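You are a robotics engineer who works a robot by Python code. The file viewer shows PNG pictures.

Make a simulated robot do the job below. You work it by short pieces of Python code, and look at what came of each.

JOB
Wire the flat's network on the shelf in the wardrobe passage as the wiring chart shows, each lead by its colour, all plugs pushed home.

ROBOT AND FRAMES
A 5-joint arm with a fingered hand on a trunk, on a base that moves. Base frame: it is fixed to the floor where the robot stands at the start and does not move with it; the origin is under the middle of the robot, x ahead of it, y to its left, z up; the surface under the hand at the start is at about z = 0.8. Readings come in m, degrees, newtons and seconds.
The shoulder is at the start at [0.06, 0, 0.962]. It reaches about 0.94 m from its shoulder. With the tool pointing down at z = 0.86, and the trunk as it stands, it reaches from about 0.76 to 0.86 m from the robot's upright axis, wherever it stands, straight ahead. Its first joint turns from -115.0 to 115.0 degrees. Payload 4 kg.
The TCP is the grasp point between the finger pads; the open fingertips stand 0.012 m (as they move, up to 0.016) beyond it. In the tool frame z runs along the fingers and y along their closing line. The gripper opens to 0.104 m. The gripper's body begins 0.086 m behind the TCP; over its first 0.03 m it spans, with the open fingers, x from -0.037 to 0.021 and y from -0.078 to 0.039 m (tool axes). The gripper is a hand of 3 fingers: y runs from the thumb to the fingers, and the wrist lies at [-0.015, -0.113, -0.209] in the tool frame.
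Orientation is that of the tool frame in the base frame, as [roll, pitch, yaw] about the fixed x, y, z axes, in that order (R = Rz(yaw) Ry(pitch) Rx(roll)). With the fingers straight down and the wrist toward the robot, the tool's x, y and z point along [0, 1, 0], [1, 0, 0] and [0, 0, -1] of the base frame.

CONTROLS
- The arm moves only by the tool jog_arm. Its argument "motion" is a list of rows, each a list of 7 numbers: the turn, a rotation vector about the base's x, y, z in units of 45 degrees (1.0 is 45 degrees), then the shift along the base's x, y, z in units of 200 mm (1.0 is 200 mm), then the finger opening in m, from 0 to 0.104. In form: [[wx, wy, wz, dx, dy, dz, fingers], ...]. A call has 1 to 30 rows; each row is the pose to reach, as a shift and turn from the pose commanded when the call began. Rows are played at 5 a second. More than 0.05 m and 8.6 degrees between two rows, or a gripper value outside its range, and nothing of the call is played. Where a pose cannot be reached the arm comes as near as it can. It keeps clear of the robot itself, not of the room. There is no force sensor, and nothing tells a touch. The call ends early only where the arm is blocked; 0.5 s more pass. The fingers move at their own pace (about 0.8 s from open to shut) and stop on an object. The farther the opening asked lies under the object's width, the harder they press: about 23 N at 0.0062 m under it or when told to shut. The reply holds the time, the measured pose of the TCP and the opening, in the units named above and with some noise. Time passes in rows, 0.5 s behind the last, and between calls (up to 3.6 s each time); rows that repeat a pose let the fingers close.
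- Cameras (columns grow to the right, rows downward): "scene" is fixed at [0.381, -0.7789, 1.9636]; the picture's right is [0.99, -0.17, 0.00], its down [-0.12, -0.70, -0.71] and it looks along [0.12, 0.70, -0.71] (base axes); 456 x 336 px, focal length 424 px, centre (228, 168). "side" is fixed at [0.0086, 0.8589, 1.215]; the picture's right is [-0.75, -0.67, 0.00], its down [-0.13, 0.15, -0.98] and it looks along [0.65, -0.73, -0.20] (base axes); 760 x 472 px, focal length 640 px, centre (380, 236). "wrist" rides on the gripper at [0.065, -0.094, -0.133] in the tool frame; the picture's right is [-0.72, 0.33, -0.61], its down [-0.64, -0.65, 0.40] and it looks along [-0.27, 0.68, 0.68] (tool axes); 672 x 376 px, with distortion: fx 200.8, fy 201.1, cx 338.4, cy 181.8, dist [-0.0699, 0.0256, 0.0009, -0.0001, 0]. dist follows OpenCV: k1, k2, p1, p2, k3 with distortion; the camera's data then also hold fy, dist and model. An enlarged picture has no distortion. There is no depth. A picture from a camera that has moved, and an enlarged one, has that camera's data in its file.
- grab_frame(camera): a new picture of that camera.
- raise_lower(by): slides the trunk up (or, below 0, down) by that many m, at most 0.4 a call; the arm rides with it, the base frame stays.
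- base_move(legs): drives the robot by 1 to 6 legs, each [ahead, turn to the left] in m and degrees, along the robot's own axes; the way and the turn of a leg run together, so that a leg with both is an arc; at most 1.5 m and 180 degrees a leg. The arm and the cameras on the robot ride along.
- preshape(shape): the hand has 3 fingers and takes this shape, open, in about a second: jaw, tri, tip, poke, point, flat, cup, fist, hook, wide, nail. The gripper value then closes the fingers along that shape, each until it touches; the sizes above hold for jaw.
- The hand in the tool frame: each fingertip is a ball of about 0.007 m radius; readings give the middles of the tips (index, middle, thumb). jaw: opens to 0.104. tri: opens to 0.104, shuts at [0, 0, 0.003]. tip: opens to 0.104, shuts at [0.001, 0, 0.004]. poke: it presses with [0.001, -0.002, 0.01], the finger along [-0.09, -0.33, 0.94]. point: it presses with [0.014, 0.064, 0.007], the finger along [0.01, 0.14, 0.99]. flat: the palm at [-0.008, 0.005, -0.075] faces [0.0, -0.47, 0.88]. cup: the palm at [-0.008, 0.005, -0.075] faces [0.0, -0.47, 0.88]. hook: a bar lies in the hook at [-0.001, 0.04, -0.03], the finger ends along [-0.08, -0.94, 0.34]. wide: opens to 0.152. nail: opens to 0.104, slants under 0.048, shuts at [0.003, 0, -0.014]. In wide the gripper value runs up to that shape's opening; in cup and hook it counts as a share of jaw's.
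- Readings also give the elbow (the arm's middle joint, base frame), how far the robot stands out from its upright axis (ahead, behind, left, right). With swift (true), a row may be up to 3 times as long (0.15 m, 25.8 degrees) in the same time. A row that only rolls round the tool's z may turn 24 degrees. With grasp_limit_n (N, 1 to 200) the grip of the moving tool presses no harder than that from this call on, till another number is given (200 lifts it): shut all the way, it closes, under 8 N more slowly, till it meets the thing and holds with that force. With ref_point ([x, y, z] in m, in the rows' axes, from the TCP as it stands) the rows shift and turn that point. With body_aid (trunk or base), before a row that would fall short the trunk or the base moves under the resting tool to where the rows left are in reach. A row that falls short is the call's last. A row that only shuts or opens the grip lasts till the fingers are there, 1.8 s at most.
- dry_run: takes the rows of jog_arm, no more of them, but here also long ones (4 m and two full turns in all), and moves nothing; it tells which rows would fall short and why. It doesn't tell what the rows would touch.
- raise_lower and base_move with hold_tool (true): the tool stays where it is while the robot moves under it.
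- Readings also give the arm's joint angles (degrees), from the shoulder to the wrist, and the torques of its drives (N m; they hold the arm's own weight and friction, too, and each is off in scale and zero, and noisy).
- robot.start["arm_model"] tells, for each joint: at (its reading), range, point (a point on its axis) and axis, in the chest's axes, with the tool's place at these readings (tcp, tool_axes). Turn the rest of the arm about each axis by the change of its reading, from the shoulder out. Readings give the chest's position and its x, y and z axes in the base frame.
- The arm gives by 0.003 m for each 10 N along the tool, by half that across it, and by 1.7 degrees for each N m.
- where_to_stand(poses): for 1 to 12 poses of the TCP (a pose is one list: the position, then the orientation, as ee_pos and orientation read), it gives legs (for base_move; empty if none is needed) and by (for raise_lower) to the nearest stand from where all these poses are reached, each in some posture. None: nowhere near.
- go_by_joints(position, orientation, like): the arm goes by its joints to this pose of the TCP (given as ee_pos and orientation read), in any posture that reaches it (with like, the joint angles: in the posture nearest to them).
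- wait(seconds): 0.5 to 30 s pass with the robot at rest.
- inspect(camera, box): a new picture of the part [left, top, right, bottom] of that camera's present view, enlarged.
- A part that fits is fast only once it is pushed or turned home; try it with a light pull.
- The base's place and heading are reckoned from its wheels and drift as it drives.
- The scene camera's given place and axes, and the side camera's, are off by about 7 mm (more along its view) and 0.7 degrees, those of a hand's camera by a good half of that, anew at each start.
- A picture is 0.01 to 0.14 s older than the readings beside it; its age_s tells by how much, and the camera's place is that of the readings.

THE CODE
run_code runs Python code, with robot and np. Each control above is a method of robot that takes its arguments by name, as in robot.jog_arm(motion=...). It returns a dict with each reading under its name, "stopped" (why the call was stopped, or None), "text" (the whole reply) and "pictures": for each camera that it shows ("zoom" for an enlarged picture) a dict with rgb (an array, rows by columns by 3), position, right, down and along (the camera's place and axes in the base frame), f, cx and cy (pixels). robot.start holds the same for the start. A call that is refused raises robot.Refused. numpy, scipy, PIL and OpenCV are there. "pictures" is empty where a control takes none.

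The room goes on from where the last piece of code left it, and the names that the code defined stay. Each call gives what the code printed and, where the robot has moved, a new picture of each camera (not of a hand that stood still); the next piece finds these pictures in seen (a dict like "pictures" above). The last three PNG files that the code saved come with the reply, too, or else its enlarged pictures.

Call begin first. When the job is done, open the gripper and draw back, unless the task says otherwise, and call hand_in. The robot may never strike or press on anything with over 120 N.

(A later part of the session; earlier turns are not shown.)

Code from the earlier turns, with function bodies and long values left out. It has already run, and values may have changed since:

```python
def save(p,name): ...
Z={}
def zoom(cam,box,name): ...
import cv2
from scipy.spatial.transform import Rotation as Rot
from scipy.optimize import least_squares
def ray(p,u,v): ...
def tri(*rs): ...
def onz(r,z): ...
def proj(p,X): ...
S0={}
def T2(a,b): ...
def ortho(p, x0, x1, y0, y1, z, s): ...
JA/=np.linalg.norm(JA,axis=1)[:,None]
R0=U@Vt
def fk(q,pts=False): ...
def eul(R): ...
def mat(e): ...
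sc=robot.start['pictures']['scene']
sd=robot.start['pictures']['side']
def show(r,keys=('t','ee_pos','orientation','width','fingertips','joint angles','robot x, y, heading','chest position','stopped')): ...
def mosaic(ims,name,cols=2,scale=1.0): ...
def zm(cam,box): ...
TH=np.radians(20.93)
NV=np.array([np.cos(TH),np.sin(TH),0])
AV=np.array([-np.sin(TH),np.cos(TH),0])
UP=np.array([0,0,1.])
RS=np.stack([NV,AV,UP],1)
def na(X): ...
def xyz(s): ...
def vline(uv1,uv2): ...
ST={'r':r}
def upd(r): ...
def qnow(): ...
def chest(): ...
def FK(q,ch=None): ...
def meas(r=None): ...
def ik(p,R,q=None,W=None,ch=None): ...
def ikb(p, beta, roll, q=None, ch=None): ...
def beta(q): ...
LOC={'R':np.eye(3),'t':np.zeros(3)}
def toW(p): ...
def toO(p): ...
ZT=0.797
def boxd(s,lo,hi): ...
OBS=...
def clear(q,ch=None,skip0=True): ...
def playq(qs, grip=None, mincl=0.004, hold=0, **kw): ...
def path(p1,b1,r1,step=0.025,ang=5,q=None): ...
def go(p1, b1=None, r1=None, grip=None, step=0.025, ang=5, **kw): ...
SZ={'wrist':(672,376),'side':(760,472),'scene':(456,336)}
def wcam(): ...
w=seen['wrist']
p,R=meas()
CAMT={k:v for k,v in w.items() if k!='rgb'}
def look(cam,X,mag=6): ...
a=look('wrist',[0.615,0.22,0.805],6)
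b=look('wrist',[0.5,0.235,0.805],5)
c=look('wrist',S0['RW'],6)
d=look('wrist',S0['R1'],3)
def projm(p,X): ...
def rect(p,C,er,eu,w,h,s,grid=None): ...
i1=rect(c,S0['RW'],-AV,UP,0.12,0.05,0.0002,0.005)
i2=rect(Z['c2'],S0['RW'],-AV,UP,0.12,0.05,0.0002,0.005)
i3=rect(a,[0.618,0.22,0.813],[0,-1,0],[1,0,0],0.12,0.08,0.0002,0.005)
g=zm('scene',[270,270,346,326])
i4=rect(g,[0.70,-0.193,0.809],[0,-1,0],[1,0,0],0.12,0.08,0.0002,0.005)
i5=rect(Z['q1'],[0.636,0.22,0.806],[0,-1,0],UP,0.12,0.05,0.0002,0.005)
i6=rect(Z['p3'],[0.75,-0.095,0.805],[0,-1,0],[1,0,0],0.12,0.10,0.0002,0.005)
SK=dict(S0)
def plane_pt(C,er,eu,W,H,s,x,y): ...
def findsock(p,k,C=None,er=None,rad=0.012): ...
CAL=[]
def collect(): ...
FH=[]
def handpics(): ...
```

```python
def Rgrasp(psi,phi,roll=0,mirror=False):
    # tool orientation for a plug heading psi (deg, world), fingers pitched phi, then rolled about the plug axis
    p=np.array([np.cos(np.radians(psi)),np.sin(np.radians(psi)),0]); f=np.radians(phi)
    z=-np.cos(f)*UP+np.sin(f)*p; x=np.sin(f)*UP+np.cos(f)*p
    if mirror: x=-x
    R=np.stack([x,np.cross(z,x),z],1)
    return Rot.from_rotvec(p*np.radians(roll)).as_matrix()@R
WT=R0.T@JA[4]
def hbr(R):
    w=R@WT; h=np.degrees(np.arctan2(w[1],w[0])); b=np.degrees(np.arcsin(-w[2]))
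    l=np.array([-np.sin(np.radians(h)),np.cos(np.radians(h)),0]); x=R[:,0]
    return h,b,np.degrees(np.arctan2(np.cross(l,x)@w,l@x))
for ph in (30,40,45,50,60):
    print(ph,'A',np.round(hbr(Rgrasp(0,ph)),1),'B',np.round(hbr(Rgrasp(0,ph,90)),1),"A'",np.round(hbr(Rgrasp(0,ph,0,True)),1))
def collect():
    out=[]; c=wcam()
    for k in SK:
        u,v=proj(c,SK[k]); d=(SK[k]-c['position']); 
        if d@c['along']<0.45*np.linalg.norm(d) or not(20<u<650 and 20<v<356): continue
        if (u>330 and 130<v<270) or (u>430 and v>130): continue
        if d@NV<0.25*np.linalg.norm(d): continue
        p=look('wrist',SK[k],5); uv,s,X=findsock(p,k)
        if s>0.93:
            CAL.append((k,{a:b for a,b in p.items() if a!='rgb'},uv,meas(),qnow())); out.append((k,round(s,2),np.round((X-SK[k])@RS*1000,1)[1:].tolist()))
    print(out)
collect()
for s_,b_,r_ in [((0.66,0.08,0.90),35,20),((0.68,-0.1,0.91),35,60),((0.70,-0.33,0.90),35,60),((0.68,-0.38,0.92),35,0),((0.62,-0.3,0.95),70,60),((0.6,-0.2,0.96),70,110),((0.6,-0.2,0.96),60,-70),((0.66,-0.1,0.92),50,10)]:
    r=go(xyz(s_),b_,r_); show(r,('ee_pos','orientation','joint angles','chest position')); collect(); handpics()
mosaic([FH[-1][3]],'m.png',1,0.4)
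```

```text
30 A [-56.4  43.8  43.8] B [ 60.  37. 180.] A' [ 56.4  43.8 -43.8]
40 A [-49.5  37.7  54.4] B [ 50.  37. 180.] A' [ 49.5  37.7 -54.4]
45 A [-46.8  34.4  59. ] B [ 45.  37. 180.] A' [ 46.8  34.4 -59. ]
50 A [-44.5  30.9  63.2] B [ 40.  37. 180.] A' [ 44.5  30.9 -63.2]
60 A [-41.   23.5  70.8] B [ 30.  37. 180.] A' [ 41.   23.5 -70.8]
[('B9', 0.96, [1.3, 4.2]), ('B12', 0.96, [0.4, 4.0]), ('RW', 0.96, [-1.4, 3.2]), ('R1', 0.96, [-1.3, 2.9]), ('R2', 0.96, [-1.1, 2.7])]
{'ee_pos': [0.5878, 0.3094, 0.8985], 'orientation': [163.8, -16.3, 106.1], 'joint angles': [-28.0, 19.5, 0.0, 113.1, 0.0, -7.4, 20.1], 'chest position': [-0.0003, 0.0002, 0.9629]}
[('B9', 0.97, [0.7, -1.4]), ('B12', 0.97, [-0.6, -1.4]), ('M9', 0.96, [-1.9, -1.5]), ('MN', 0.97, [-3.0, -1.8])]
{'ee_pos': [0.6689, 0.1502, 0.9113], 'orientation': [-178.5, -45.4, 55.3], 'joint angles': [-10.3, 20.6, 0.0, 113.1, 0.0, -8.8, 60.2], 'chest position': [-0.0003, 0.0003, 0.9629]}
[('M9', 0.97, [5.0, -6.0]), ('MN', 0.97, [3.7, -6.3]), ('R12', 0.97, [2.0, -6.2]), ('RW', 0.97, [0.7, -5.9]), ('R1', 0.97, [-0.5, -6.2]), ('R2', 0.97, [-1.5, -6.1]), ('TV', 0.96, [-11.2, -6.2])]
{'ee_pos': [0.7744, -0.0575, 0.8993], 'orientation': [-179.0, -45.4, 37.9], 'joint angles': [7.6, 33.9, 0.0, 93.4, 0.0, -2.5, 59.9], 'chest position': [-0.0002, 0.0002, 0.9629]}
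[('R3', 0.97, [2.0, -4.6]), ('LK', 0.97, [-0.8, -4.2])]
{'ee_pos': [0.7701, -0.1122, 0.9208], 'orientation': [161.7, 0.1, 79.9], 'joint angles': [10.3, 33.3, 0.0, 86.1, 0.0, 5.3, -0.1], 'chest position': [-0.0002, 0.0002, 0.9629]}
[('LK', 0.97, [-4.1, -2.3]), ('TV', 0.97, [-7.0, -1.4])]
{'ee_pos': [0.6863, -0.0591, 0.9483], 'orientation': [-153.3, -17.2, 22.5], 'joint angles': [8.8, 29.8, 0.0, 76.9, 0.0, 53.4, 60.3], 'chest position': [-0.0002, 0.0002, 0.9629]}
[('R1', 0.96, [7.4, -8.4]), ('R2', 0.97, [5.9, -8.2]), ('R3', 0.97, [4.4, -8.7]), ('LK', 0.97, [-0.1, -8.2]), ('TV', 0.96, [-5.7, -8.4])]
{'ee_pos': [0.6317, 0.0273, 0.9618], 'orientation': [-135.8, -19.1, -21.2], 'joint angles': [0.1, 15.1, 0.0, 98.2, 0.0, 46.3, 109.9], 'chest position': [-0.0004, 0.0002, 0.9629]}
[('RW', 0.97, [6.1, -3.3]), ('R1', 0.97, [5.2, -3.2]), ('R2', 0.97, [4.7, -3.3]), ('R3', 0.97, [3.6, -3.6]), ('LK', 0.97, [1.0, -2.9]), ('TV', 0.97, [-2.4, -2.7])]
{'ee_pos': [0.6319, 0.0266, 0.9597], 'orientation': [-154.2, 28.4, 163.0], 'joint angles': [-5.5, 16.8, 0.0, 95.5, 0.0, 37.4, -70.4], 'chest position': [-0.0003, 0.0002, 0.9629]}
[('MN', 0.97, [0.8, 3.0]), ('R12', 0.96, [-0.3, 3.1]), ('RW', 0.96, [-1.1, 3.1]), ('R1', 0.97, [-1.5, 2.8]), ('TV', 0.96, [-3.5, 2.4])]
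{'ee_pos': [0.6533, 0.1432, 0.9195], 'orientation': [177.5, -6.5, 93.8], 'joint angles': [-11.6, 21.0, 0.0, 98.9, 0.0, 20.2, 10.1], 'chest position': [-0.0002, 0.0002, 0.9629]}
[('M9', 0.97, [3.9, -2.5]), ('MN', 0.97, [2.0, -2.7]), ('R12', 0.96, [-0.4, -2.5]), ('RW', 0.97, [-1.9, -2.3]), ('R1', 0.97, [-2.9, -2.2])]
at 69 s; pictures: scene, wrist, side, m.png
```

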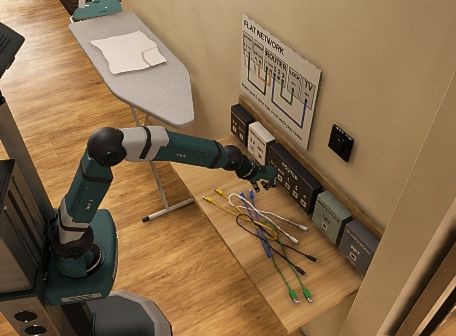

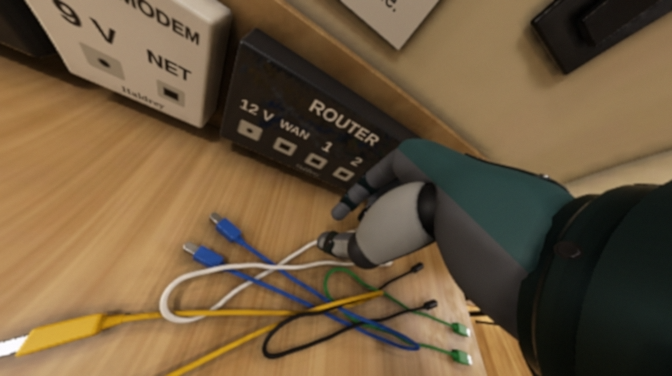

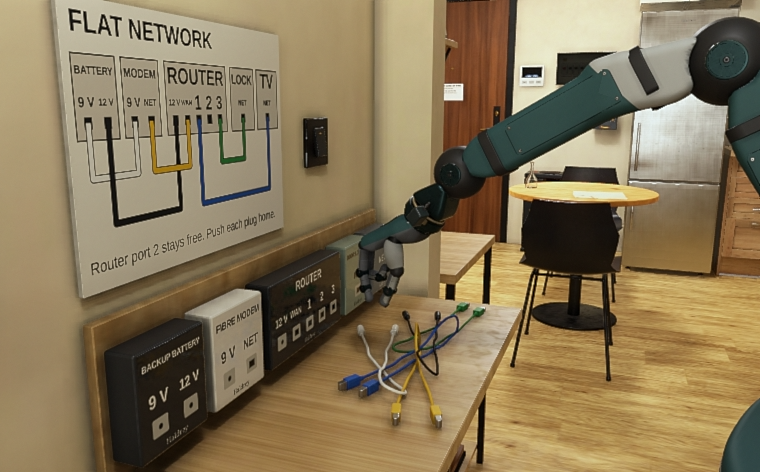

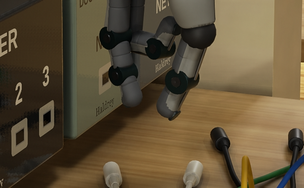

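```python
KS=list(S0)
def corr(p,dx,pose=None):
    # apply mount correction dx (camera-frame rotvec[3], camera-frame shift[3])
    C=np.stack([p['right'],p['down'],p['along']],1); U,_,Vt=np.linalg.svd(C); C=U@Vt
    C2=C@Rot.from_rotvec(dx[:3]).as_matrix(); o=dict(p); o['position']=p['position']+C@dx[3:6]
    o['right'],o['down'],o['along']=C2.T; return o
def socks(x):
    th=x[0]; N=np.array([np.cos(th),np.sin(th),0]);A_=np.array([-np.sin(th),np.cos(th),0])
    return {k:N*x[1]+UP*x[2]+A_*x[3+i] for i,k in enumerate(KS)}
poses=[];pid=[]
for c in CAL:
    if not poses or np.linalg.norm(poses[-1]-c[3][0])>1e-6: poses.append(c[3][0])
    pid.append(len(poses)-1)
def res(x,full=False):
    S=socks(x[6:20]); out=[]; pe=x[20:].reshape(-1,6)
    for (k,p,uv,m,q),i in zip(CAL,pid):
        o,d=ray(corr(corr(p,x[:6]),pe[i]),*uv); v=S[k]-o
        out.append(np.cross(v,d)*1000/0.15)
    out=np.array(out)
    if full: return out*0.15,pe
    return np.r_[out.ravel(),(pe[:,:3]/np.radians(0.08)).ravel(),(pe[:,3:]/0.0004).ravel(),x[:3]/np.radians(0.5),x[3:6]/0.004]
x0=np.r_[np.zeros(6),TH,0.7756,0.8626,[S0[k]@AV for k in KS],np.zeros(6*len(poses))]
s=least_squares(res,x0,x_scale=0.001); xc=s.x
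print(np.degrees(xc[:3]),xc[3:6]*1000,np.degrees(xc[6]),xc[7:20]); e,pe=res(xc,True); print('rms mm',np.sqrt((e**2).sum(1).mean())); print(np.c_[np.degrees(pe[:,:3]),pe[:,3:]*1000].round(2))
print(np.diff(xc[9:20]),np.diff(x0[9:20]))
cov=np.linalg.inv(s.jac.T@s.jac); print(np.sqrt(np.diag(cov))[:12]*1000)
```

```text
[-0.2865 -0.1292 -0.1049] [-1.5488 -4.4541  0.1021] 20.961104712453043 [ 0.7747  0.8638  0.2755  0.2213  0.14    0.0859 -0.0003 -0.0464 -0.0924 -0.1384 -0.1845 -0.2976 -0.4326]
rms mm 0.06310817984188904
[[-0.1  -0.03 -0.01 -0.19  0.54 -0.05]
 [ 0.03  0.01  0.07  0.13 -0.22 -0.27]
 [ 0.03 -0.01 -0.   -0.04 -0.14 -0.01]
 [-0.08 -0.09 -0.07 -0.38  0.35  0.06]
 [ 0.06 -0.12  0.02 -0.58 -0.28 -0.2 ]
 [ 0.07 -0.03  0.03  0.11 -0.56 -0.79]
 [-0.04  0.05 -0.06  0.32  0.41  0.12]
 [-0.05 -0.01  0.01 -0.05  0.13 -0.23]
 [ 0.09 -0.01 -0.04  0.15 -0.28 -0.34]
 [ 0.01  0.03 -0.02 -0.09 -0.02  0.4 ]
 [ 0.    0.11  0.05  0.54  0.11  0.58]
 [-0.04  0.1   0.01  0.06 -0.09  0.73]]
[-0.0543 -0.0812 -0.0542 -0.0862 -0.0461 -0.0461 -0.046  -0.046  -0.1131 -0.135 ] [-0.0536 -0.0808 -0.0536 -0.0856 -0.0456 -0.0459 -0.0459 -0.0457 -0.1122 -0.1344]
[1.0106 1.044  1.0899 0.3789 0.3148 0.5504 1.412  0.5955 0.5698 1.43   1.2973 1.1561]
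at 69 s; pictures: none, as the robot has not moved
```

```python
DX={'wrist':xc[:6].copy(),'side':np.zeros(6),'scene':np.zeros(6)}
TH=xc[6]; NV=np.array([np.cos(TH),np.sin(TH),0]); AV=np.array([-np.sin(TH),np.cos(TH),0]); RS=np.stack([NV,AV,UP],1)
SK=socks(xc[6:20])
FO={'side':[],'scene':[]}
for cam in FO:
    for k in KS:
        p=look(cam,SK[k],6); uv,s_,X=findsock(p,k,rad=0.015)
        if s_>0.85: FO[cam].append((SK[k],{a:b for a,b in p.items() if a!='rgb'},uv,0.15))
        print(cam,k,round(s_,2),np.round((X-SK[k])@RS*1000,1)[1:])
def fitfixed():
  for cam in FO:
    def f(x):
        out=[]
        for X,p,uv,sg in FO[cam]:
            o,d=ray(corr(p,x),*uv); out+=list(np.cross(X-o,d)*1000/sg)
        return np.r_[out,x[:3]/np.radians(0.5),x[3:]/0.007]
    s=least_squares(f,np.zeros(6),x_scale=0.001); DX[cam]=s.x; print(cam,np.degrees(s.x[:3]),s.x[3:]*1000,np.sqrt((s.fun[:-6]**2).mean()))
fitfixed()
def tipsimg(p,P,R,ft,size=200):
    im=np.asarray(p['rgb']).astype(np.uint8).copy(); 
    for t in (ft[0],ft[2]):
        X=P+R@t; uv=proj(p,X); rad=0.007*p['f']/((X-p['position'])@p['along'])
        cv2.circle(im,tuple(int(v) for v in np.round((uv-0.5)*16)),int(rad*16),(0,255,0),1,cv2.LINE_AA,4)
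    uv=proj(p,P); h=int(0.032*p['f']/((P-p['position'])@p['along']))
    return cv2.resize(cv2.getRectSubPix(im,(2*h,2*h),tuple(map(float,uv))),(size,size),interpolation=cv2.INTER_CUBIC)
ims=[tipsimg(corr(f[3],DX['side']),*f[:3],230) for f in FH]+[tipsimg(corr(f[4],DX['scene']),*f[:3],230) for f in FH]
mosaic(ims,'m.png',6)
f=FH[-1]; mosaic([tipsimg(corr(f[5],DX['wrist']),*f[:3],500),tipsimg(f[5],*f[:3],500)],'m2.png')
```

```text
side B9 0.96 [-0.9  1. ]
side B12 0.97 [-0.2  1.1]
side M9 0.96 [0.7 1.2]
side MN 0.96 [1.3 1.2]
side R12 0.96 [2.4 1.4]
side RW 0.96 [3.  1.5]
side R1 0.95 [3.5 1.5]
side R2 0.95 [4.2 1.6]
side R3 0.95 [4.7 1.7]
side LK 0.55 [5.2 2. ]
side TV 0.63 [-13.8 -14.3]
scene B9 0.92 [-3.7 -2.9]
scene B12 0.92 [-3.  -3.1]
scene M9 0.95 [-2.1 -3.4]
scene MN 0.96 [-1.5 -3.7]
scene R12 0.24 [-13.8  14.9]
scene RW 0.96 [-0.3 -4.1]
scene R1 0.96 [ 0.1 -4.3]
scene R2 0.96 [ 0.4 -4.5]
scene R3 0.96 [ 0.7 -4.7]
scene LK 0.97 [ 1.4 -5.1]
scene TV 0.97 [ 1.9 -5.6]
side [-0.0221  0.087   0.0212] [ 0.9053 -0.9602 -7.2774] 0.12399408307120474
scene [ 0.2339 -0.183  -0.191 ] [ 4.0668  3.6522 -8.0257] 0.11671114647218384
at 69 s; pictures: m.png, m2.png
```

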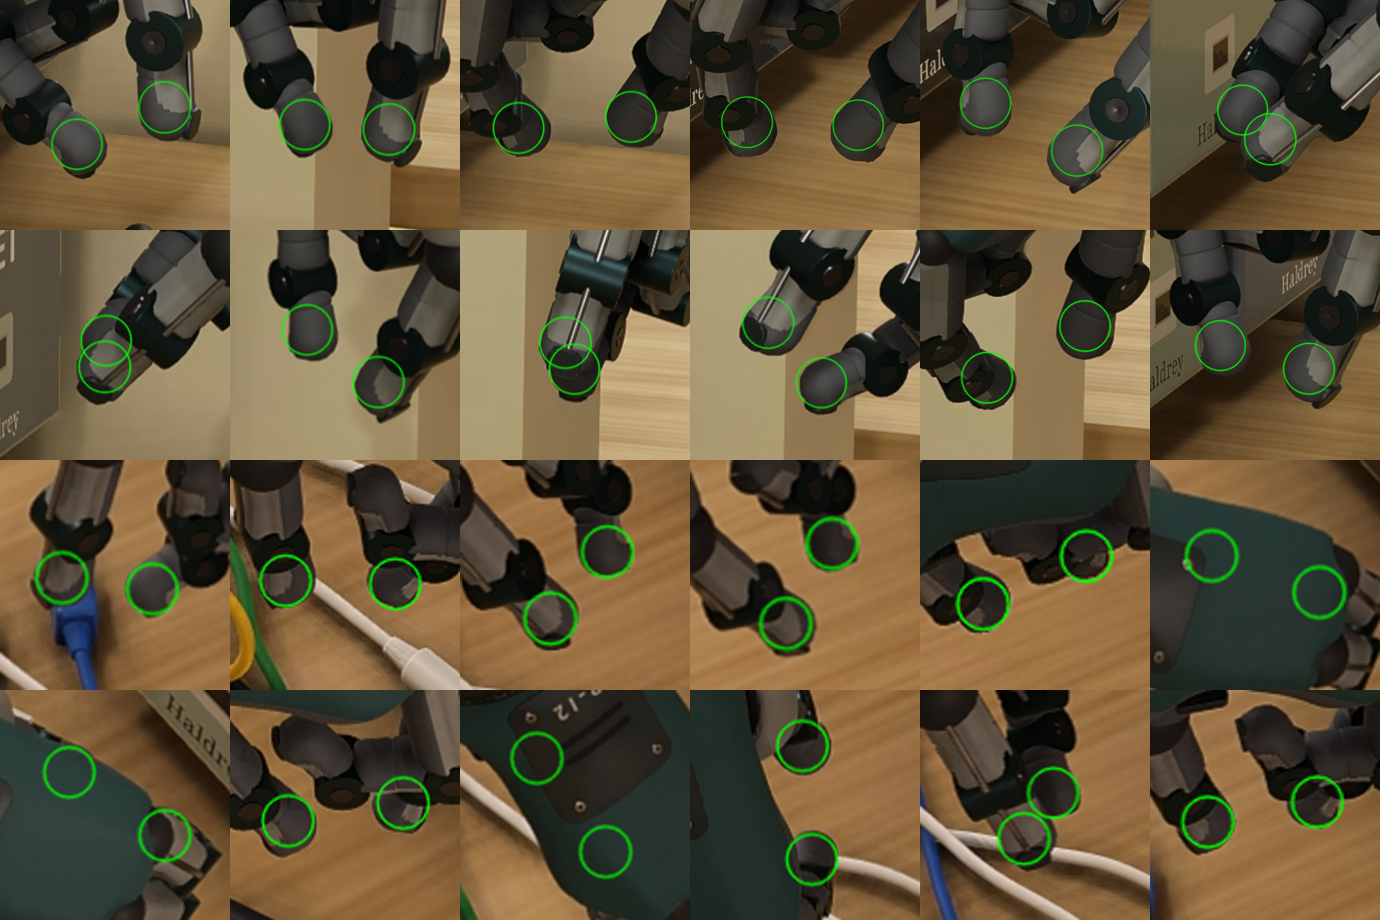

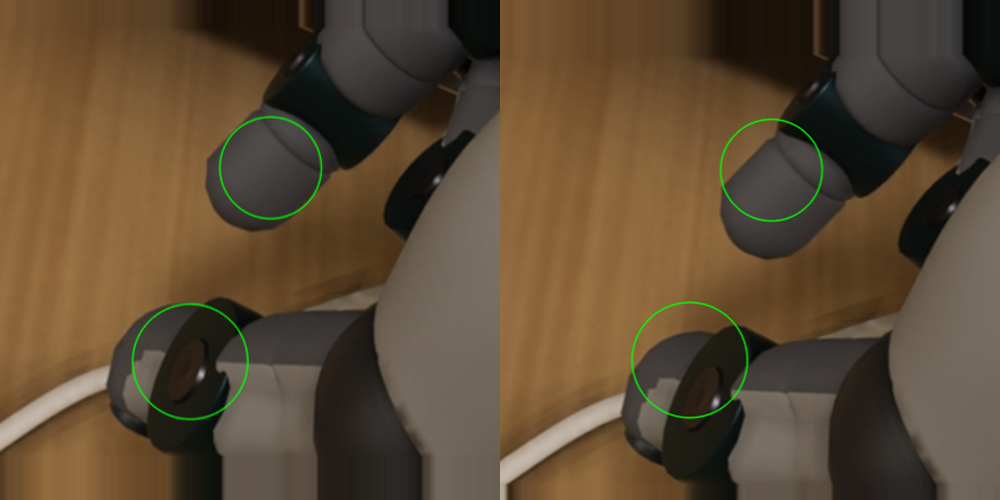

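```python
_look=look
def fixp(p,cam):
    p=corr(p,DX[cam])
    if cam=='wrist':
        p['position']=toW(p['position'])
        for k in('right','down','along'): p[k]=LOC['R']@p[k]
    return p
def camW(cam): return fixp({'wrist':wcam(),'side':sd,'scene':sc}[cam],cam)
def look(cam,X,mag=6,raw=False):
    u,v=proj(camW(cam),X); W,H=SZ[cam]; w=W/mag/2;h=H/mag/2
    u=np.clip(u,w,W-w);v=np.clip(v,h,H-h)
    p=zm(cam,[u-w,v-h,u+w,v+h])
    return p if raw else fixp(p,cam)
def top(p,n,a,w,h,s=0.0004,z=None,grid=None):
    return rect(p,xyz((n,a,ZT+0.006 if z is None else z)),-AV,NV,w,h,s,grid)
r=go(xyz((0.66,-0.24,0.91)),75,0)
pa=look('wrist',xyz((0.62,-0.13,0.81)),2.6); pb=look('wrist',xyz((0.61,-0.16,0.81)),5); pc=look('wrist',xyz((0.62,-0.05,0.81)),4)
mosaic([pa,pb,pc],'m.png',2)
```

```text
at 71 s; pictures: scene, wrist, side, m.png
```

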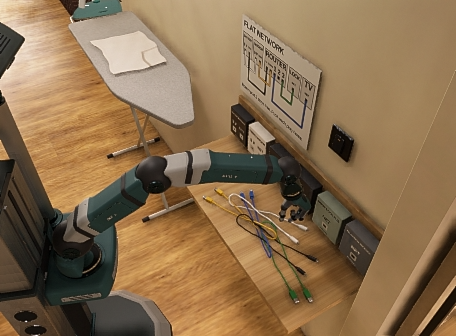

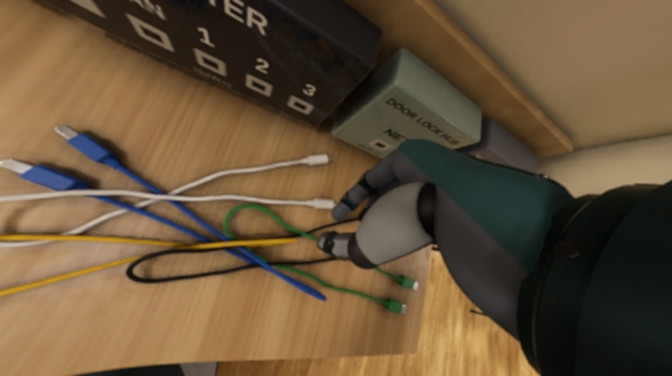

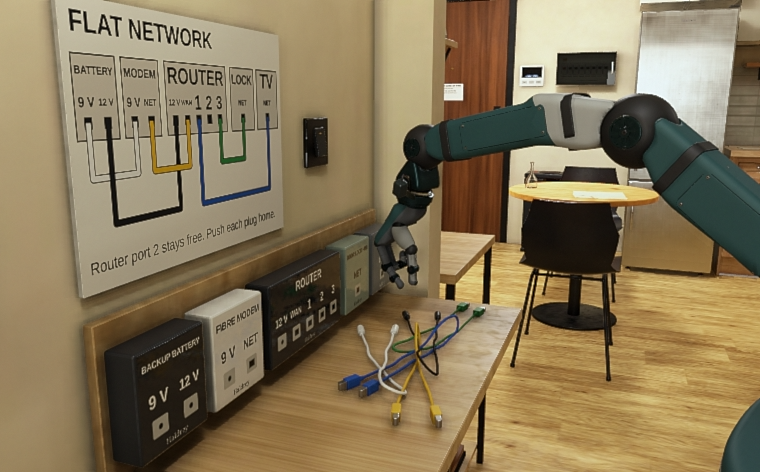

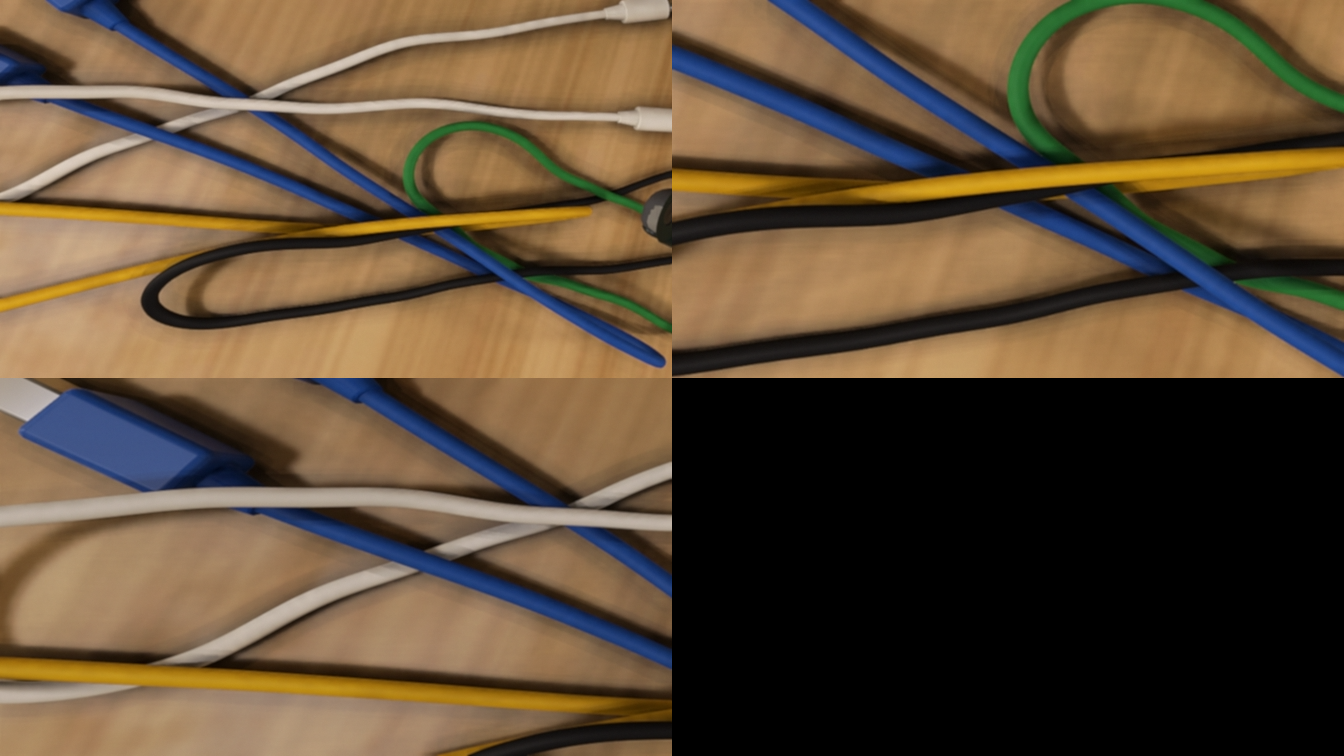

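```python
def gojoint(q1,ang=5,step=0.04,**kw):
    q=qnow(); q1=np.array(q1,float); n=1
    while True:
        qs=[q+(q1-q)*t for t in np.linspace(0,1,n+1)]; Ps=[FK(x) for x in qs]
        if max(np.linalg.norm(a[0]-b[0]) for a,b in zip(Ps,Ps[1:]))<=step and max(np.degrees(Rot.from_matrix(a[1]@b[1].T).magnitude()) for a,b in zip(Ps,Ps[1:]))<=ang: break
        n+=1
    return playq(qs,**kw)
r=go(xyz((0.55,-0.24,1.1)),70,0)
V=[]
def grabw():
    p=fixp(robot.grab_frame(camera='wrist')['pictures']['wrist'],'wrist'); V.append(p); return p
for qq in ([45,-5,95,45,0],[105,-5,95,45,0],[105,-5,95,5,60]):
    r=gojoint(qq,ang=7); show(r,('ee_pos','joint angles','stands out')); grabw()
mosaic(V,'m.png',2)
```

```text
{'ee_pos': [0.4256, -0.3463, 1.1512], 'joint angles': [45.1, -4.9, 0.0, 94.6, 0.0, 45.5, 0.0], 'stands out': [0.46, 0.286, 0.326, 0.388]}
{'ee_pos': [-0.0542, -0.49, 1.1491], 'joint angles': [104.9, -5.2, 0.0, 95.3, 0.0, 45.0, -0.1], 'stands out': [0.286, 0.286, 0.326, 0.528]}
{'ee_pos': [-0.0598, -0.5877, 1.3144], 'joint angles': [105.1, -4.7, 0.0, 94.8, 0.0, 4.7, 60.4], 'stands out': [0.286, 0.286, 0.326, 0.609]}
at 82 s; pictures: scene, wrist, side, m.png
```

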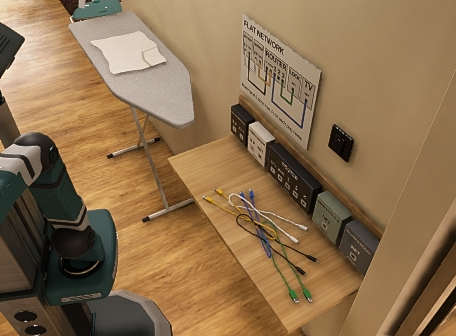

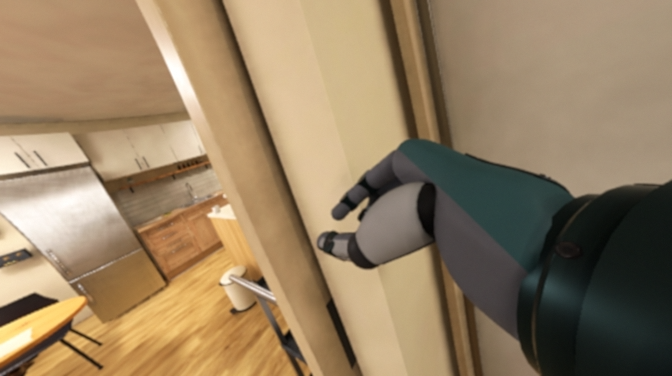

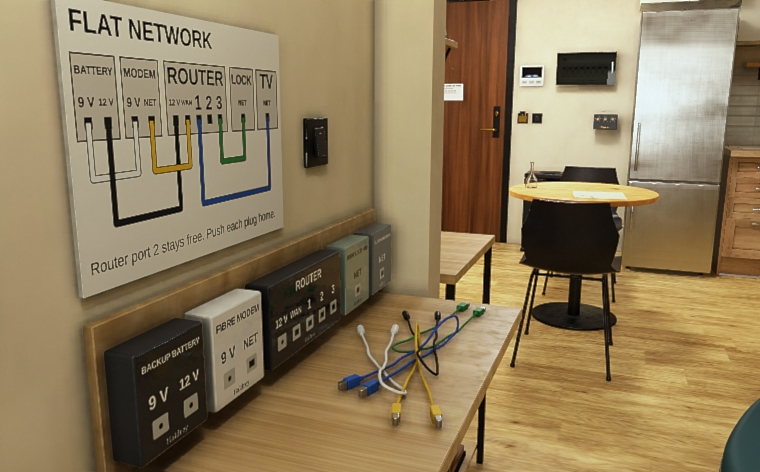

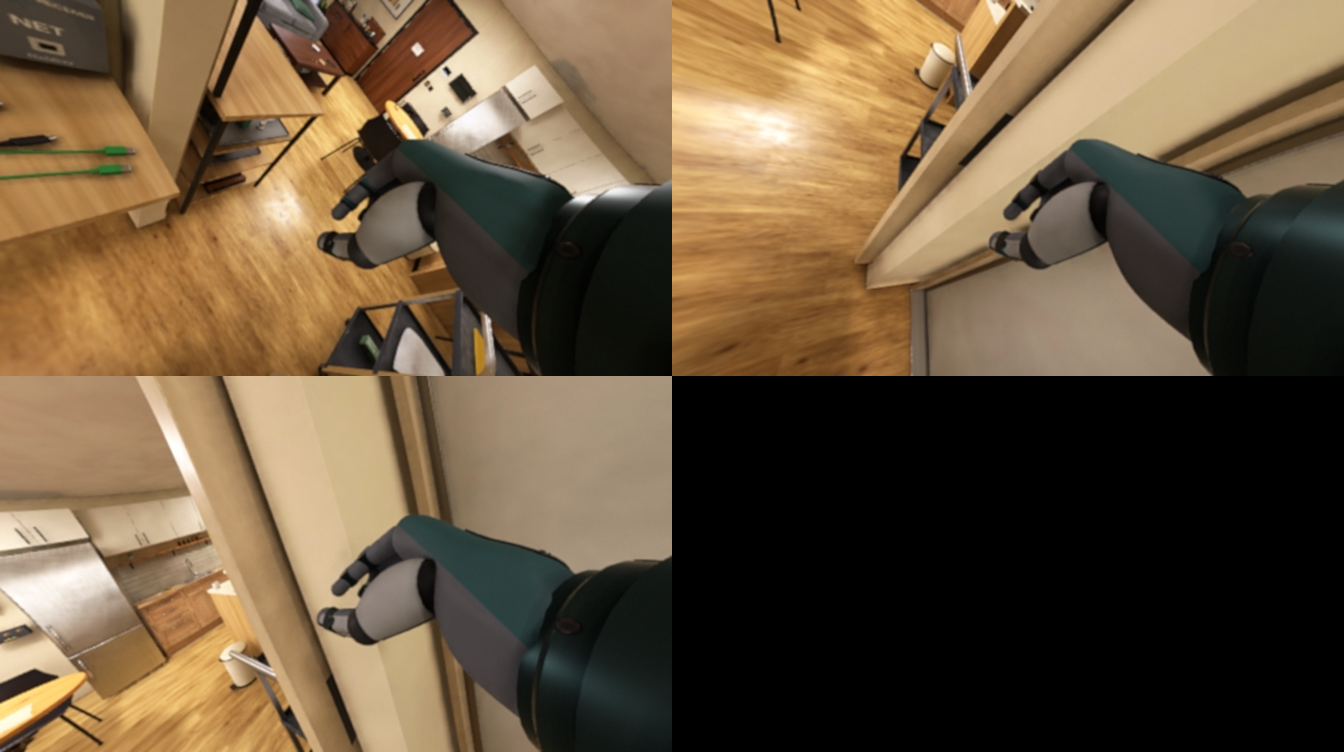

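```python
def floormap(p,name=None,n0=-0.9,n1=1.1,a0=-1.6,a1=1.6,s=0.004,z=0):
    C=xyz(((n0+n1)/2,(a0+a1)/2,z)); im=rect(p,C,-AV,NV,a1-a0,n1-n0,s); H,W=im.shape[:2]
    uu,vv=np.meshgrid((np.arange(W)-W/2)*s,(H/2-np.arange(H))*s); X=C+uu[...,None]*-AV+vv[...,None]*NV-p['position']
    im[(X@p['along'])<0.35*np.linalg.norm(X,axis=2)]=0
    for n in np.arange(np.ceil(n0*5)/5,n1,0.2): y=int((n1-n)/s); cv2.line(im,(0,y),(W,y),(0,255,255),1); cv2.putText(im,'%.1f'%n,(0,y-2),0,0.4,(255,255,255))
    for a in np.arange(np.ceil(a0*5)/5,a1,0.2): x=int((a1-a)/s); cv2.line(im,(x,0),(x,H),(0,255,255),1); cv2.putText(im,'%.1f'%a,(x+2,12),0,0.4,(255,255,255))
    return im
for uv in [(184,264),(196,288),(240,290),(238,370)]: print(na(onz(ray(V[1],*uv),0)))
r=gojoint([105,-5,95,45,0],ang=7); r=gojoint([70,-10,100,70,0],ang=7); grabw()
r=gojoint([-60,-10,100,70,0],ang=7); show(r,('ee_pos','joint angles','stands out')); grabw()
mosaic([floormap(V[i]) for i in (0,1,3,4)],'m.png',2)
```

```text
[-0.2649 -0.6577  0.    ]
[-0.3257 -0.5389  0.    ]
[-0.5356 -0.4975  0.    ]
[-0.5236 -0.1542  0.    ]
{'ee_pos': [0.2351, 0.3353, 1.1081], 'joint angles': [-60.2, -10.2, 0.0, 99.8, 0.0, 70.5, 0.3], 'stands out': [0.29, 0.286, 0.399, 0.326]}
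at 93 s; pictures: scene, wrist, side, m.png
```

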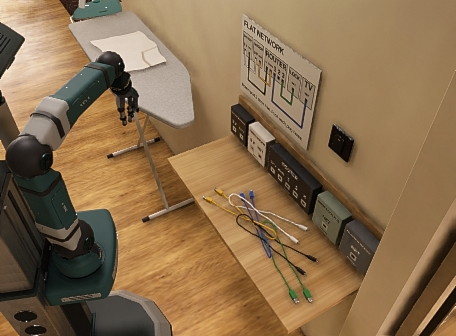

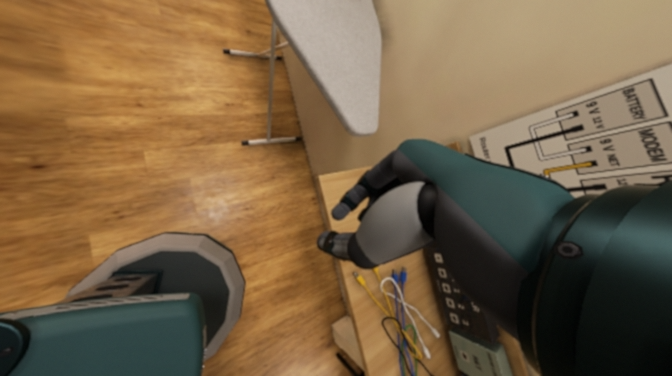

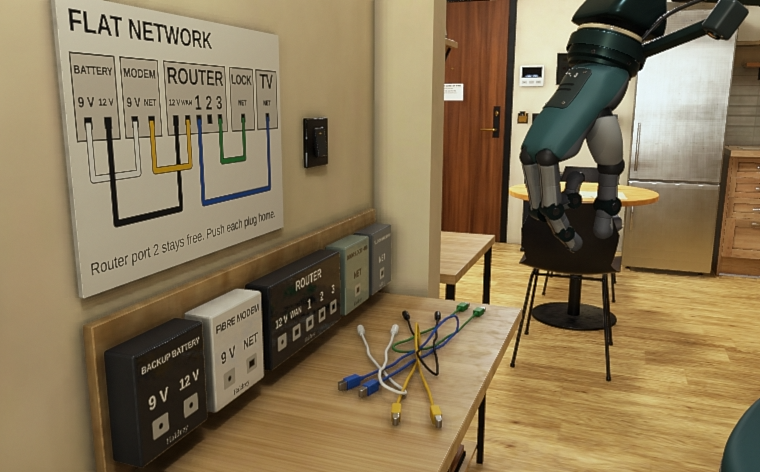

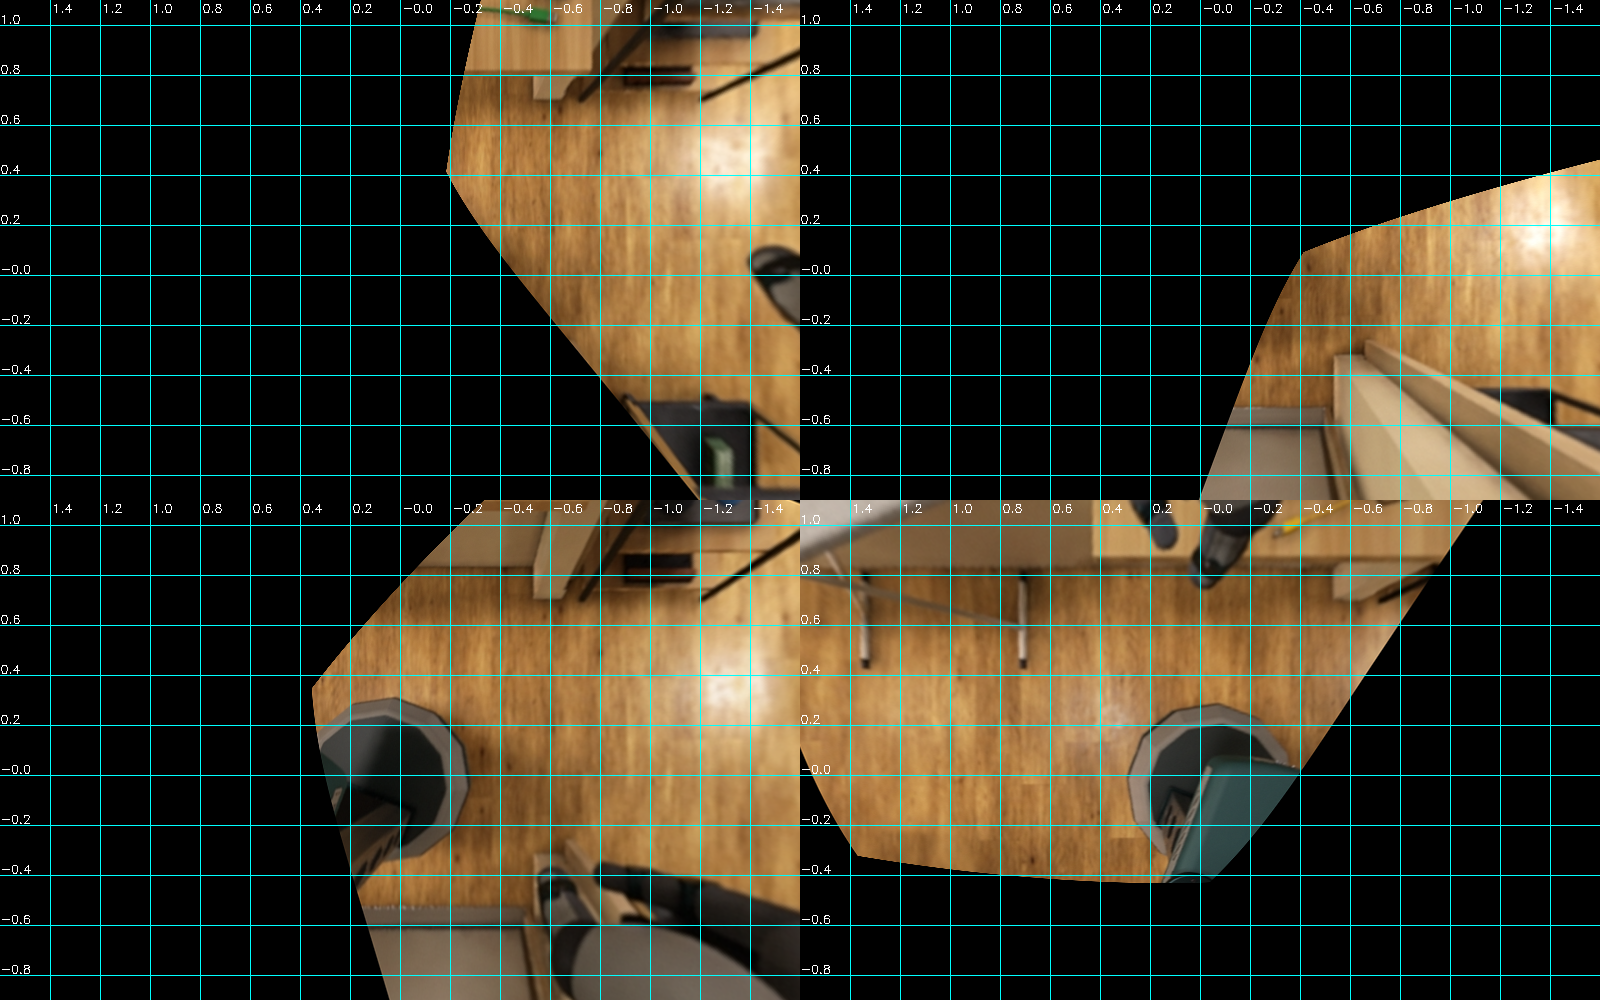

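```python
OBS['jamb']=([-1,-0.70,0],[-0.26,-0.52,3]); OBS['wardrobe']=([-1,-0.6,0],[-0.5,3,3]); OBS['rack']=([0.68,-1.3,0],[1.1,-0.66,2])
def boxpts(x0,x1,y,z): return np.array([[x,sy*y,sz*z] for x in(x0,x1) for sy,sz in((1,1),(1,-1),(-1,-1),(-1,1))])
def cylpts(x0,x1,r0,r1=None):
    t=np.linspace(0,2*np.pi,24,endpoint=False); r1=r0 if r1 is None else r1
    return np.array([[x,r*np.cos(a),r*np.sin(a)] for x,r in((x0,r0),(x1,r1)) for a in t])
DIM={'net':dict(L=0.013,w=0.008,t=0.0065,tip=0.027),'bar':dict(L=0.013,r=0.006,tip=0.023)}
def parts(kind):
    d=DIM[kind]
    if kind=='net': return [boxpts(-d['L'],d['L'],d['w'],d['t']),boxpts(d['L'],d['tip']-0.0015,0.0058,0.004),cylpts(-d['L']-0.010,-d['L'],0.003,0.0042)]
    return [cylpts(-d['L'],d['L'],d['r']),np.r_[cylpts(d['L'],d['tip']-0.002,0.00275),cylpts(d['tip']-0.0005,d['tip'],0.0017,0.0005)],cylpts(-d['L']-0.009,-d['L'],0.0028,0.004)]
def ip(uv): return tuple(int(v) for v in np.round((np.asarray(uv)-0.5)*16))
def crop(p,X,half,size=500):
    # new picture dict: square around X, half-width in m
    uv=proj(p,X); h=half*p['f']/((X-p['position'])@p['along']); k=size/(2*h)
    M=np.array([[k,0,size/2-k*uv[0]+0.5*k-0.5],[0,k,size/2-k*uv[1]+0.5*k-0.5]])
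    o=dict(p); o['rgb']=cv2.warpAffine(np.asarray(p['rgb']).astype(np.uint8),M,(size,size),flags=cv2.INTER_CUBIC)
    o['f']=p['f']*k; o['cx']=(p['cx']-uv[0])*k+size/2; o['cy']=(p['cy']-uv[1])*k+size/2; return o
def wire(p,kind,C,R,im=None,col=(255,0,255)):
    im=np.asarray(p['rgb']).astype(np.uint8).copy() if im is None else im
    for P in parts(kind):
        uv=proj(p,C+P@R.T).T
        if len(P)==8:
            for i,j in [(0,1),(1,2),(2,3),(3,0),(4,5),(5,6),(6,7),(7,4),(0,4),(1,5),(2,6),(3,7)]: cv2.line(im,ip(uv[i]),ip(uv[j]),col,1,cv2.LINE_AA,4)
        else:
            h=cv2.convexHull(uv.astype(np.float32))[:,0]; cv2.polylines(im,[np.array([ip(x) for x in h])],True,col,1,cv2.LINE_AA,4)
    return im
def ticks(im,d=50):
    im=im.copy(); H,W=im.shape[:2]
    for x in range(0,W,d):
        for y in range(0,H,d): cv2.circle(im,(x,y),1,(0,255,255),-1)
    return im
def Rplug(psi,roll=0,pitch=0): # psi relative to N; pitch>0 nose down
    return RS@Rot.from_euler('xyz',[roll,pitch,psi],degrees=True).as_matrix()
r=gojoint([-5,5,100,55,0],ang=7)
r=go(xyz((0.66,-0.33,0.89)),60,-10)
X=xyz((0.687,-0.262,0.804)); PV=[crop(look(c,X,6),X,0.04) for c in('wrist','side','scene')]
mosaic([ticks(wire(p,'bar',X,Rplug(-76))) for p in PV],'m.png',3)
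```

```text
at 98 s; pictures: scene, wrist, side, m.png
```

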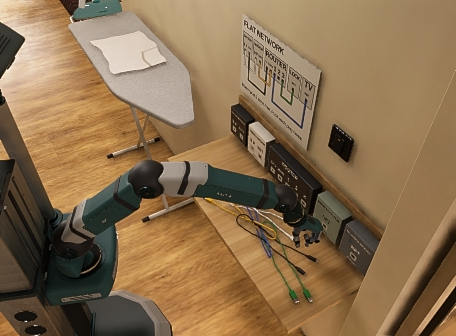

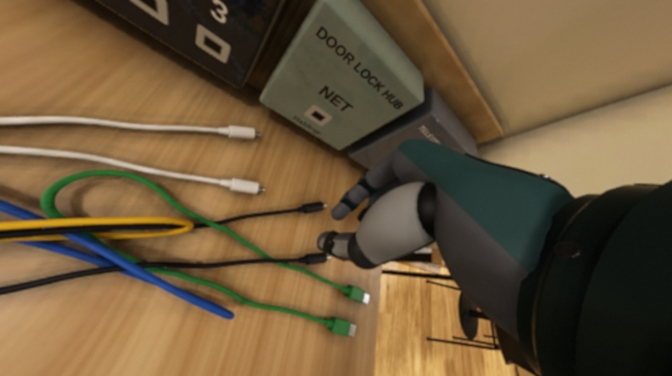

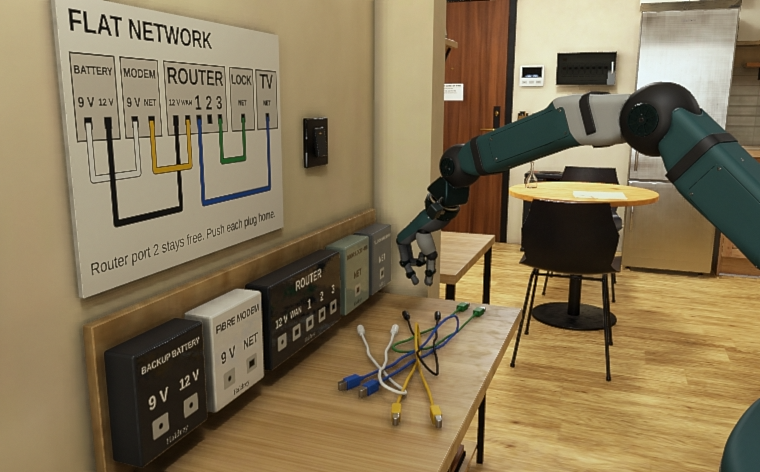

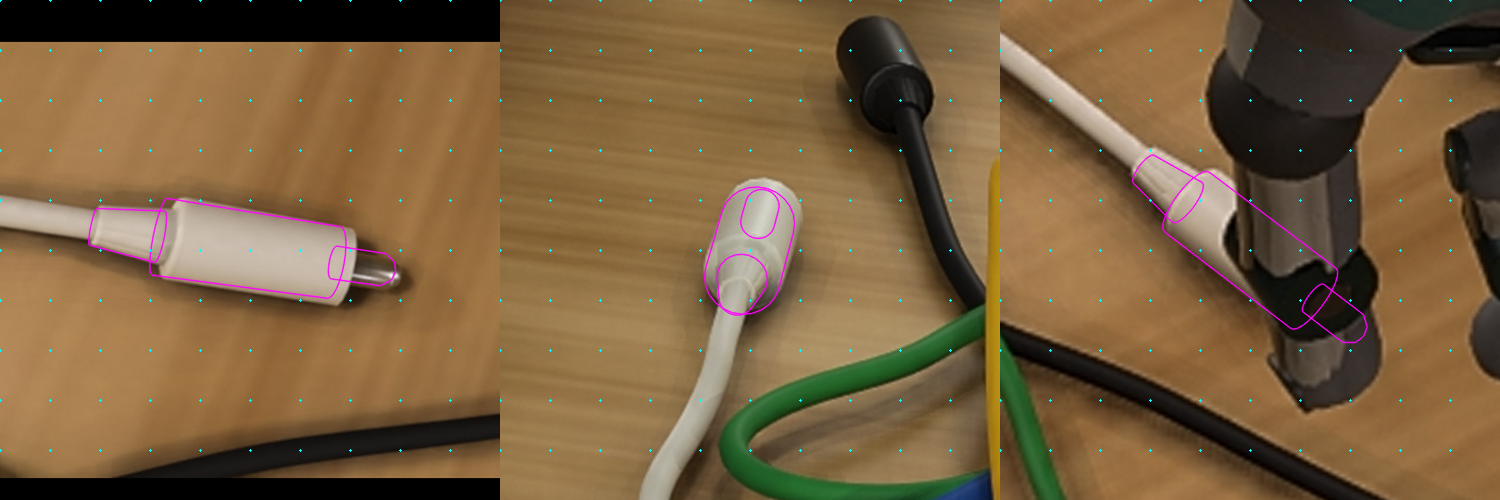

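```python
from scipy.ndimage import map_coordinates, gaussian_filter
def capsules():
    P,R=meas(); ft=np.array(ST['r']['fingertips']); i,t=ft[0],ft[2]; di=i[1]-0.0155; dt=t[1]+0.016
    L=[([i[0],i[1]-0.0008,i[2]+0.002],[0.002,0.025+di*.85,-0.009],0.008),([0.002,0.025+di*.85,-0.009],[0.004,0.033+di*.6,-0.034],0.0105),([0.004,0.033+di*.6,-0.034],[0.007,0.032,-0.085],0.011),
       ([t[0],t[1]+0.0008,t[2]+0.002],[0.001,-0.026+dt*.8,-0.015],0.0085),([0.001,-0.026+dt*.8,-0.015],[0.002,-0.035+dt*.5,-0.05],0.012),([0.002,-0.035+dt*.5,-0.055],[0.004,-0.027,-0.09],0.017),
       ([-0.015,0.033,-0.032],[-0.012,0.004,-0.032],0.01),([-0.012,0.004,-0.032],[-0.01,-0.004,-0.047],0.009),([-0.015,0.033,-0.032],[-0.015,0.032,-0.085],0.011),([-0.004,0.025,-0.09],[-0.012,-0.06,-0.14],0.03),([-0.015,-0.06,-0.14],[-0.015,-0.113,-0.209],0.045)]
    return [(toW(P+R@np.array(a)),toW(P+R@np.array(b)),r) for a,b,r in L]
def occluded(o,X,caps):
    m=np.zeros(len(X),bool); D=X-o; L=np.linalg.norm(D,axis=1); D=D/L[:,None]
    for a,b,r in caps:
        for t in np.linspace(0,1,8):
            c=a+(b-a)*t-o; s=D@c; m|=(np.linalg.norm(c-s[:,None]*D,axis=1)<r)&(s<L+0.004)
    return m
def contour(p,kind,C,R,use=(0,1)):
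    Ps=parts(kind); hs=[]; out=[]
    for P in Ps:
        uv=proj(p,C+P@R.T).T.astype(np.float32); idx=cv2.convexHull(uv,returnPoints=False)[:,0]; hs.append((P[idx],uv[idx]))
    for k in use:
        P,uv=hs[k]; cen=uv.mean(0)
        for i in range(len(P)):
            j=(i+1)%len(P); L=np.linalg.norm(P[j]-P[i]); e=uv[j]-uv[i]
            if np.linalg.norm(e)<1e-3: continue
            nrm=np.array([e[1],-e[0]])/np.linalg.norm(e); nrm*=np.sign(nrm@(uv[i]-cen)); n=max(1,int(L/0.0012))
            for t in (np.arange(n)+.5)/n:
                if kind=='net' and min(t,1-t)*L<0.0015: continue
                w=uv[i]+e*t
                if any(cv2.pointPolygonTest(hs[m][1],(float(w[0]),float(w[1])),True)>-4 for m in range(3) if m!=k): continue
                out.append(np.r_[P[i]+(P[j]-P[i])*t,nrm,k])
    return np.array(out)
def feat(p):
    im=gaussian_filter(np.asarray(p['rgb']).astype(np.float32),(1.2,1.2,0))+12; s=im.sum(2)
    return np.stack([(im[...,0]-im[...,2])/s*6,(im[...,1]*2-im[...,0]-im[...,2])/s*5,np.log(s)*0.8],-1)
def fitplug(PV,kind,C,R,caps=(),rng=(3,2,1.2,0.8,0.6),fixz=None,sig=(0.003,8),use=(0,1),flat=False):
    F=[feat(p) for p in PV]; C0=C.copy();R_0=R.copy()
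    for rg in rng:
        M=[]
        for p,f in zip(PV,F):
            c=contour(p,kind,C,R,use); X=C+c[:,:3]@R.T; uv=proj(p,X).T; H,W=f.shape[:2]
            ok=~occluded(p['position'],X,caps)&(uv[:,0]>8)&(uv[:,0]<W-8)&(uv[:,1]>8)&(uv[:,1]<H-8); c=c[ok];uv=uv[ok]
            if len(c)<4: M.append(None); continue
            k=p['f']/((C-p['position'])@p['along'])/1000; ts=np.arange(-rg*k-2,rg*k+2.01,0.5)
            pts=uv[:,None]+c[:,None,3:5]*ts[None,:,None]-0.5
            v=np.stack([map_coordinates(f[...,i],[pts[...,1],pts[...,0]],order=1,mode='nearest') for i in range(3)],-1)
            g=np.linalg.norm(v[:,4:]-v[:,:-4],axis=2); tt=ts[2:-2]; b=(g*np.exp(-0.5*(tt/(rg*k))**2)).argmax(1); gs=g[np.arange(len(b)),b]
            M.append((c,uv+c[:,3:5]*tt[b][:,None],k,np.clip(gs/0.25,0,1)))
        def f_(x):
            Cn=C+x[:3]; Rn=R@Rot.from_rotvec(x[3:]).as_matrix(); o=[]
            for p,m in zip(PV,M):
                if m is None: continue
                c,t,k,w=m; d=((proj(p,Cn+c[:,:3]@Rn.T).T-t)*c[:,3:5]).sum(1)/k/0.25; s_=max(1,rg*1.2)
                o+=list(w*np.sign(d)*s_*np.sqrt(np.log1p((d/s_)**2)))
            o+=list((Cn-C0)/sig[0])+list(Rot.from_matrix(R_0.T@Rn).as_rotvec(degrees=True)/sig[1])
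            if fixz is not None: o.append((Cn[2]-fixz)/0.00005)
            if flat: o+=list((Rn[2]-R_0[2])*500)
            return np.array(o)
        s=least_squares(f_,np.zeros(6),x_scale=[.001]*3+[.05]*3); C=C+s.x[:3]; R=R@Rot.from_rotvec(s.x[3:]).as_matrix()
    ims=[]
    for p,m in zip(PV,M):
        im=wire(p,kind,C,R)
        if m is not None:
            for t in m[1]: cv2.circle(im,ip(t),20,(0,255,0),-1,cv2.LINE_AA,4)
        ims.append(ticks(im))
    return C,R,ims
def desc(C,R):
    e=Rot.from_matrix(RS.T@R).as_euler('xyz',degrees=True); return 'n,a,z %s psi %.1f pitch %.1f roll %.1f'%(np.round(na(C),4),e[2],e[1],e[0])
C,R,ims=fitplug(PV,'bar',X,Rplug(-76),capsules()); print(desc(C,R)); W2=(C,R)
X=xyz((0.745,-0.237,0.805)); PV2=[crop(look(c,X,6),X,0.04) for c in('wrist','side','scene')]
C,R,ims2=fitplug(PV2,'bar',X,Rplug(-66),capsules()); print(desc(C,R))
mosaic(ims+ims2,'m.png',3)
```

```text
n,a,z [ 0.687  -0.2628  0.8053] psi -77.8 pitch -0.7 roll 1.7
n,a,z [ 0.7438 -0.238   0.805 ] psi -62.6 pitch -1.6 roll -6.4
at 98 s; pictures: m.png
```

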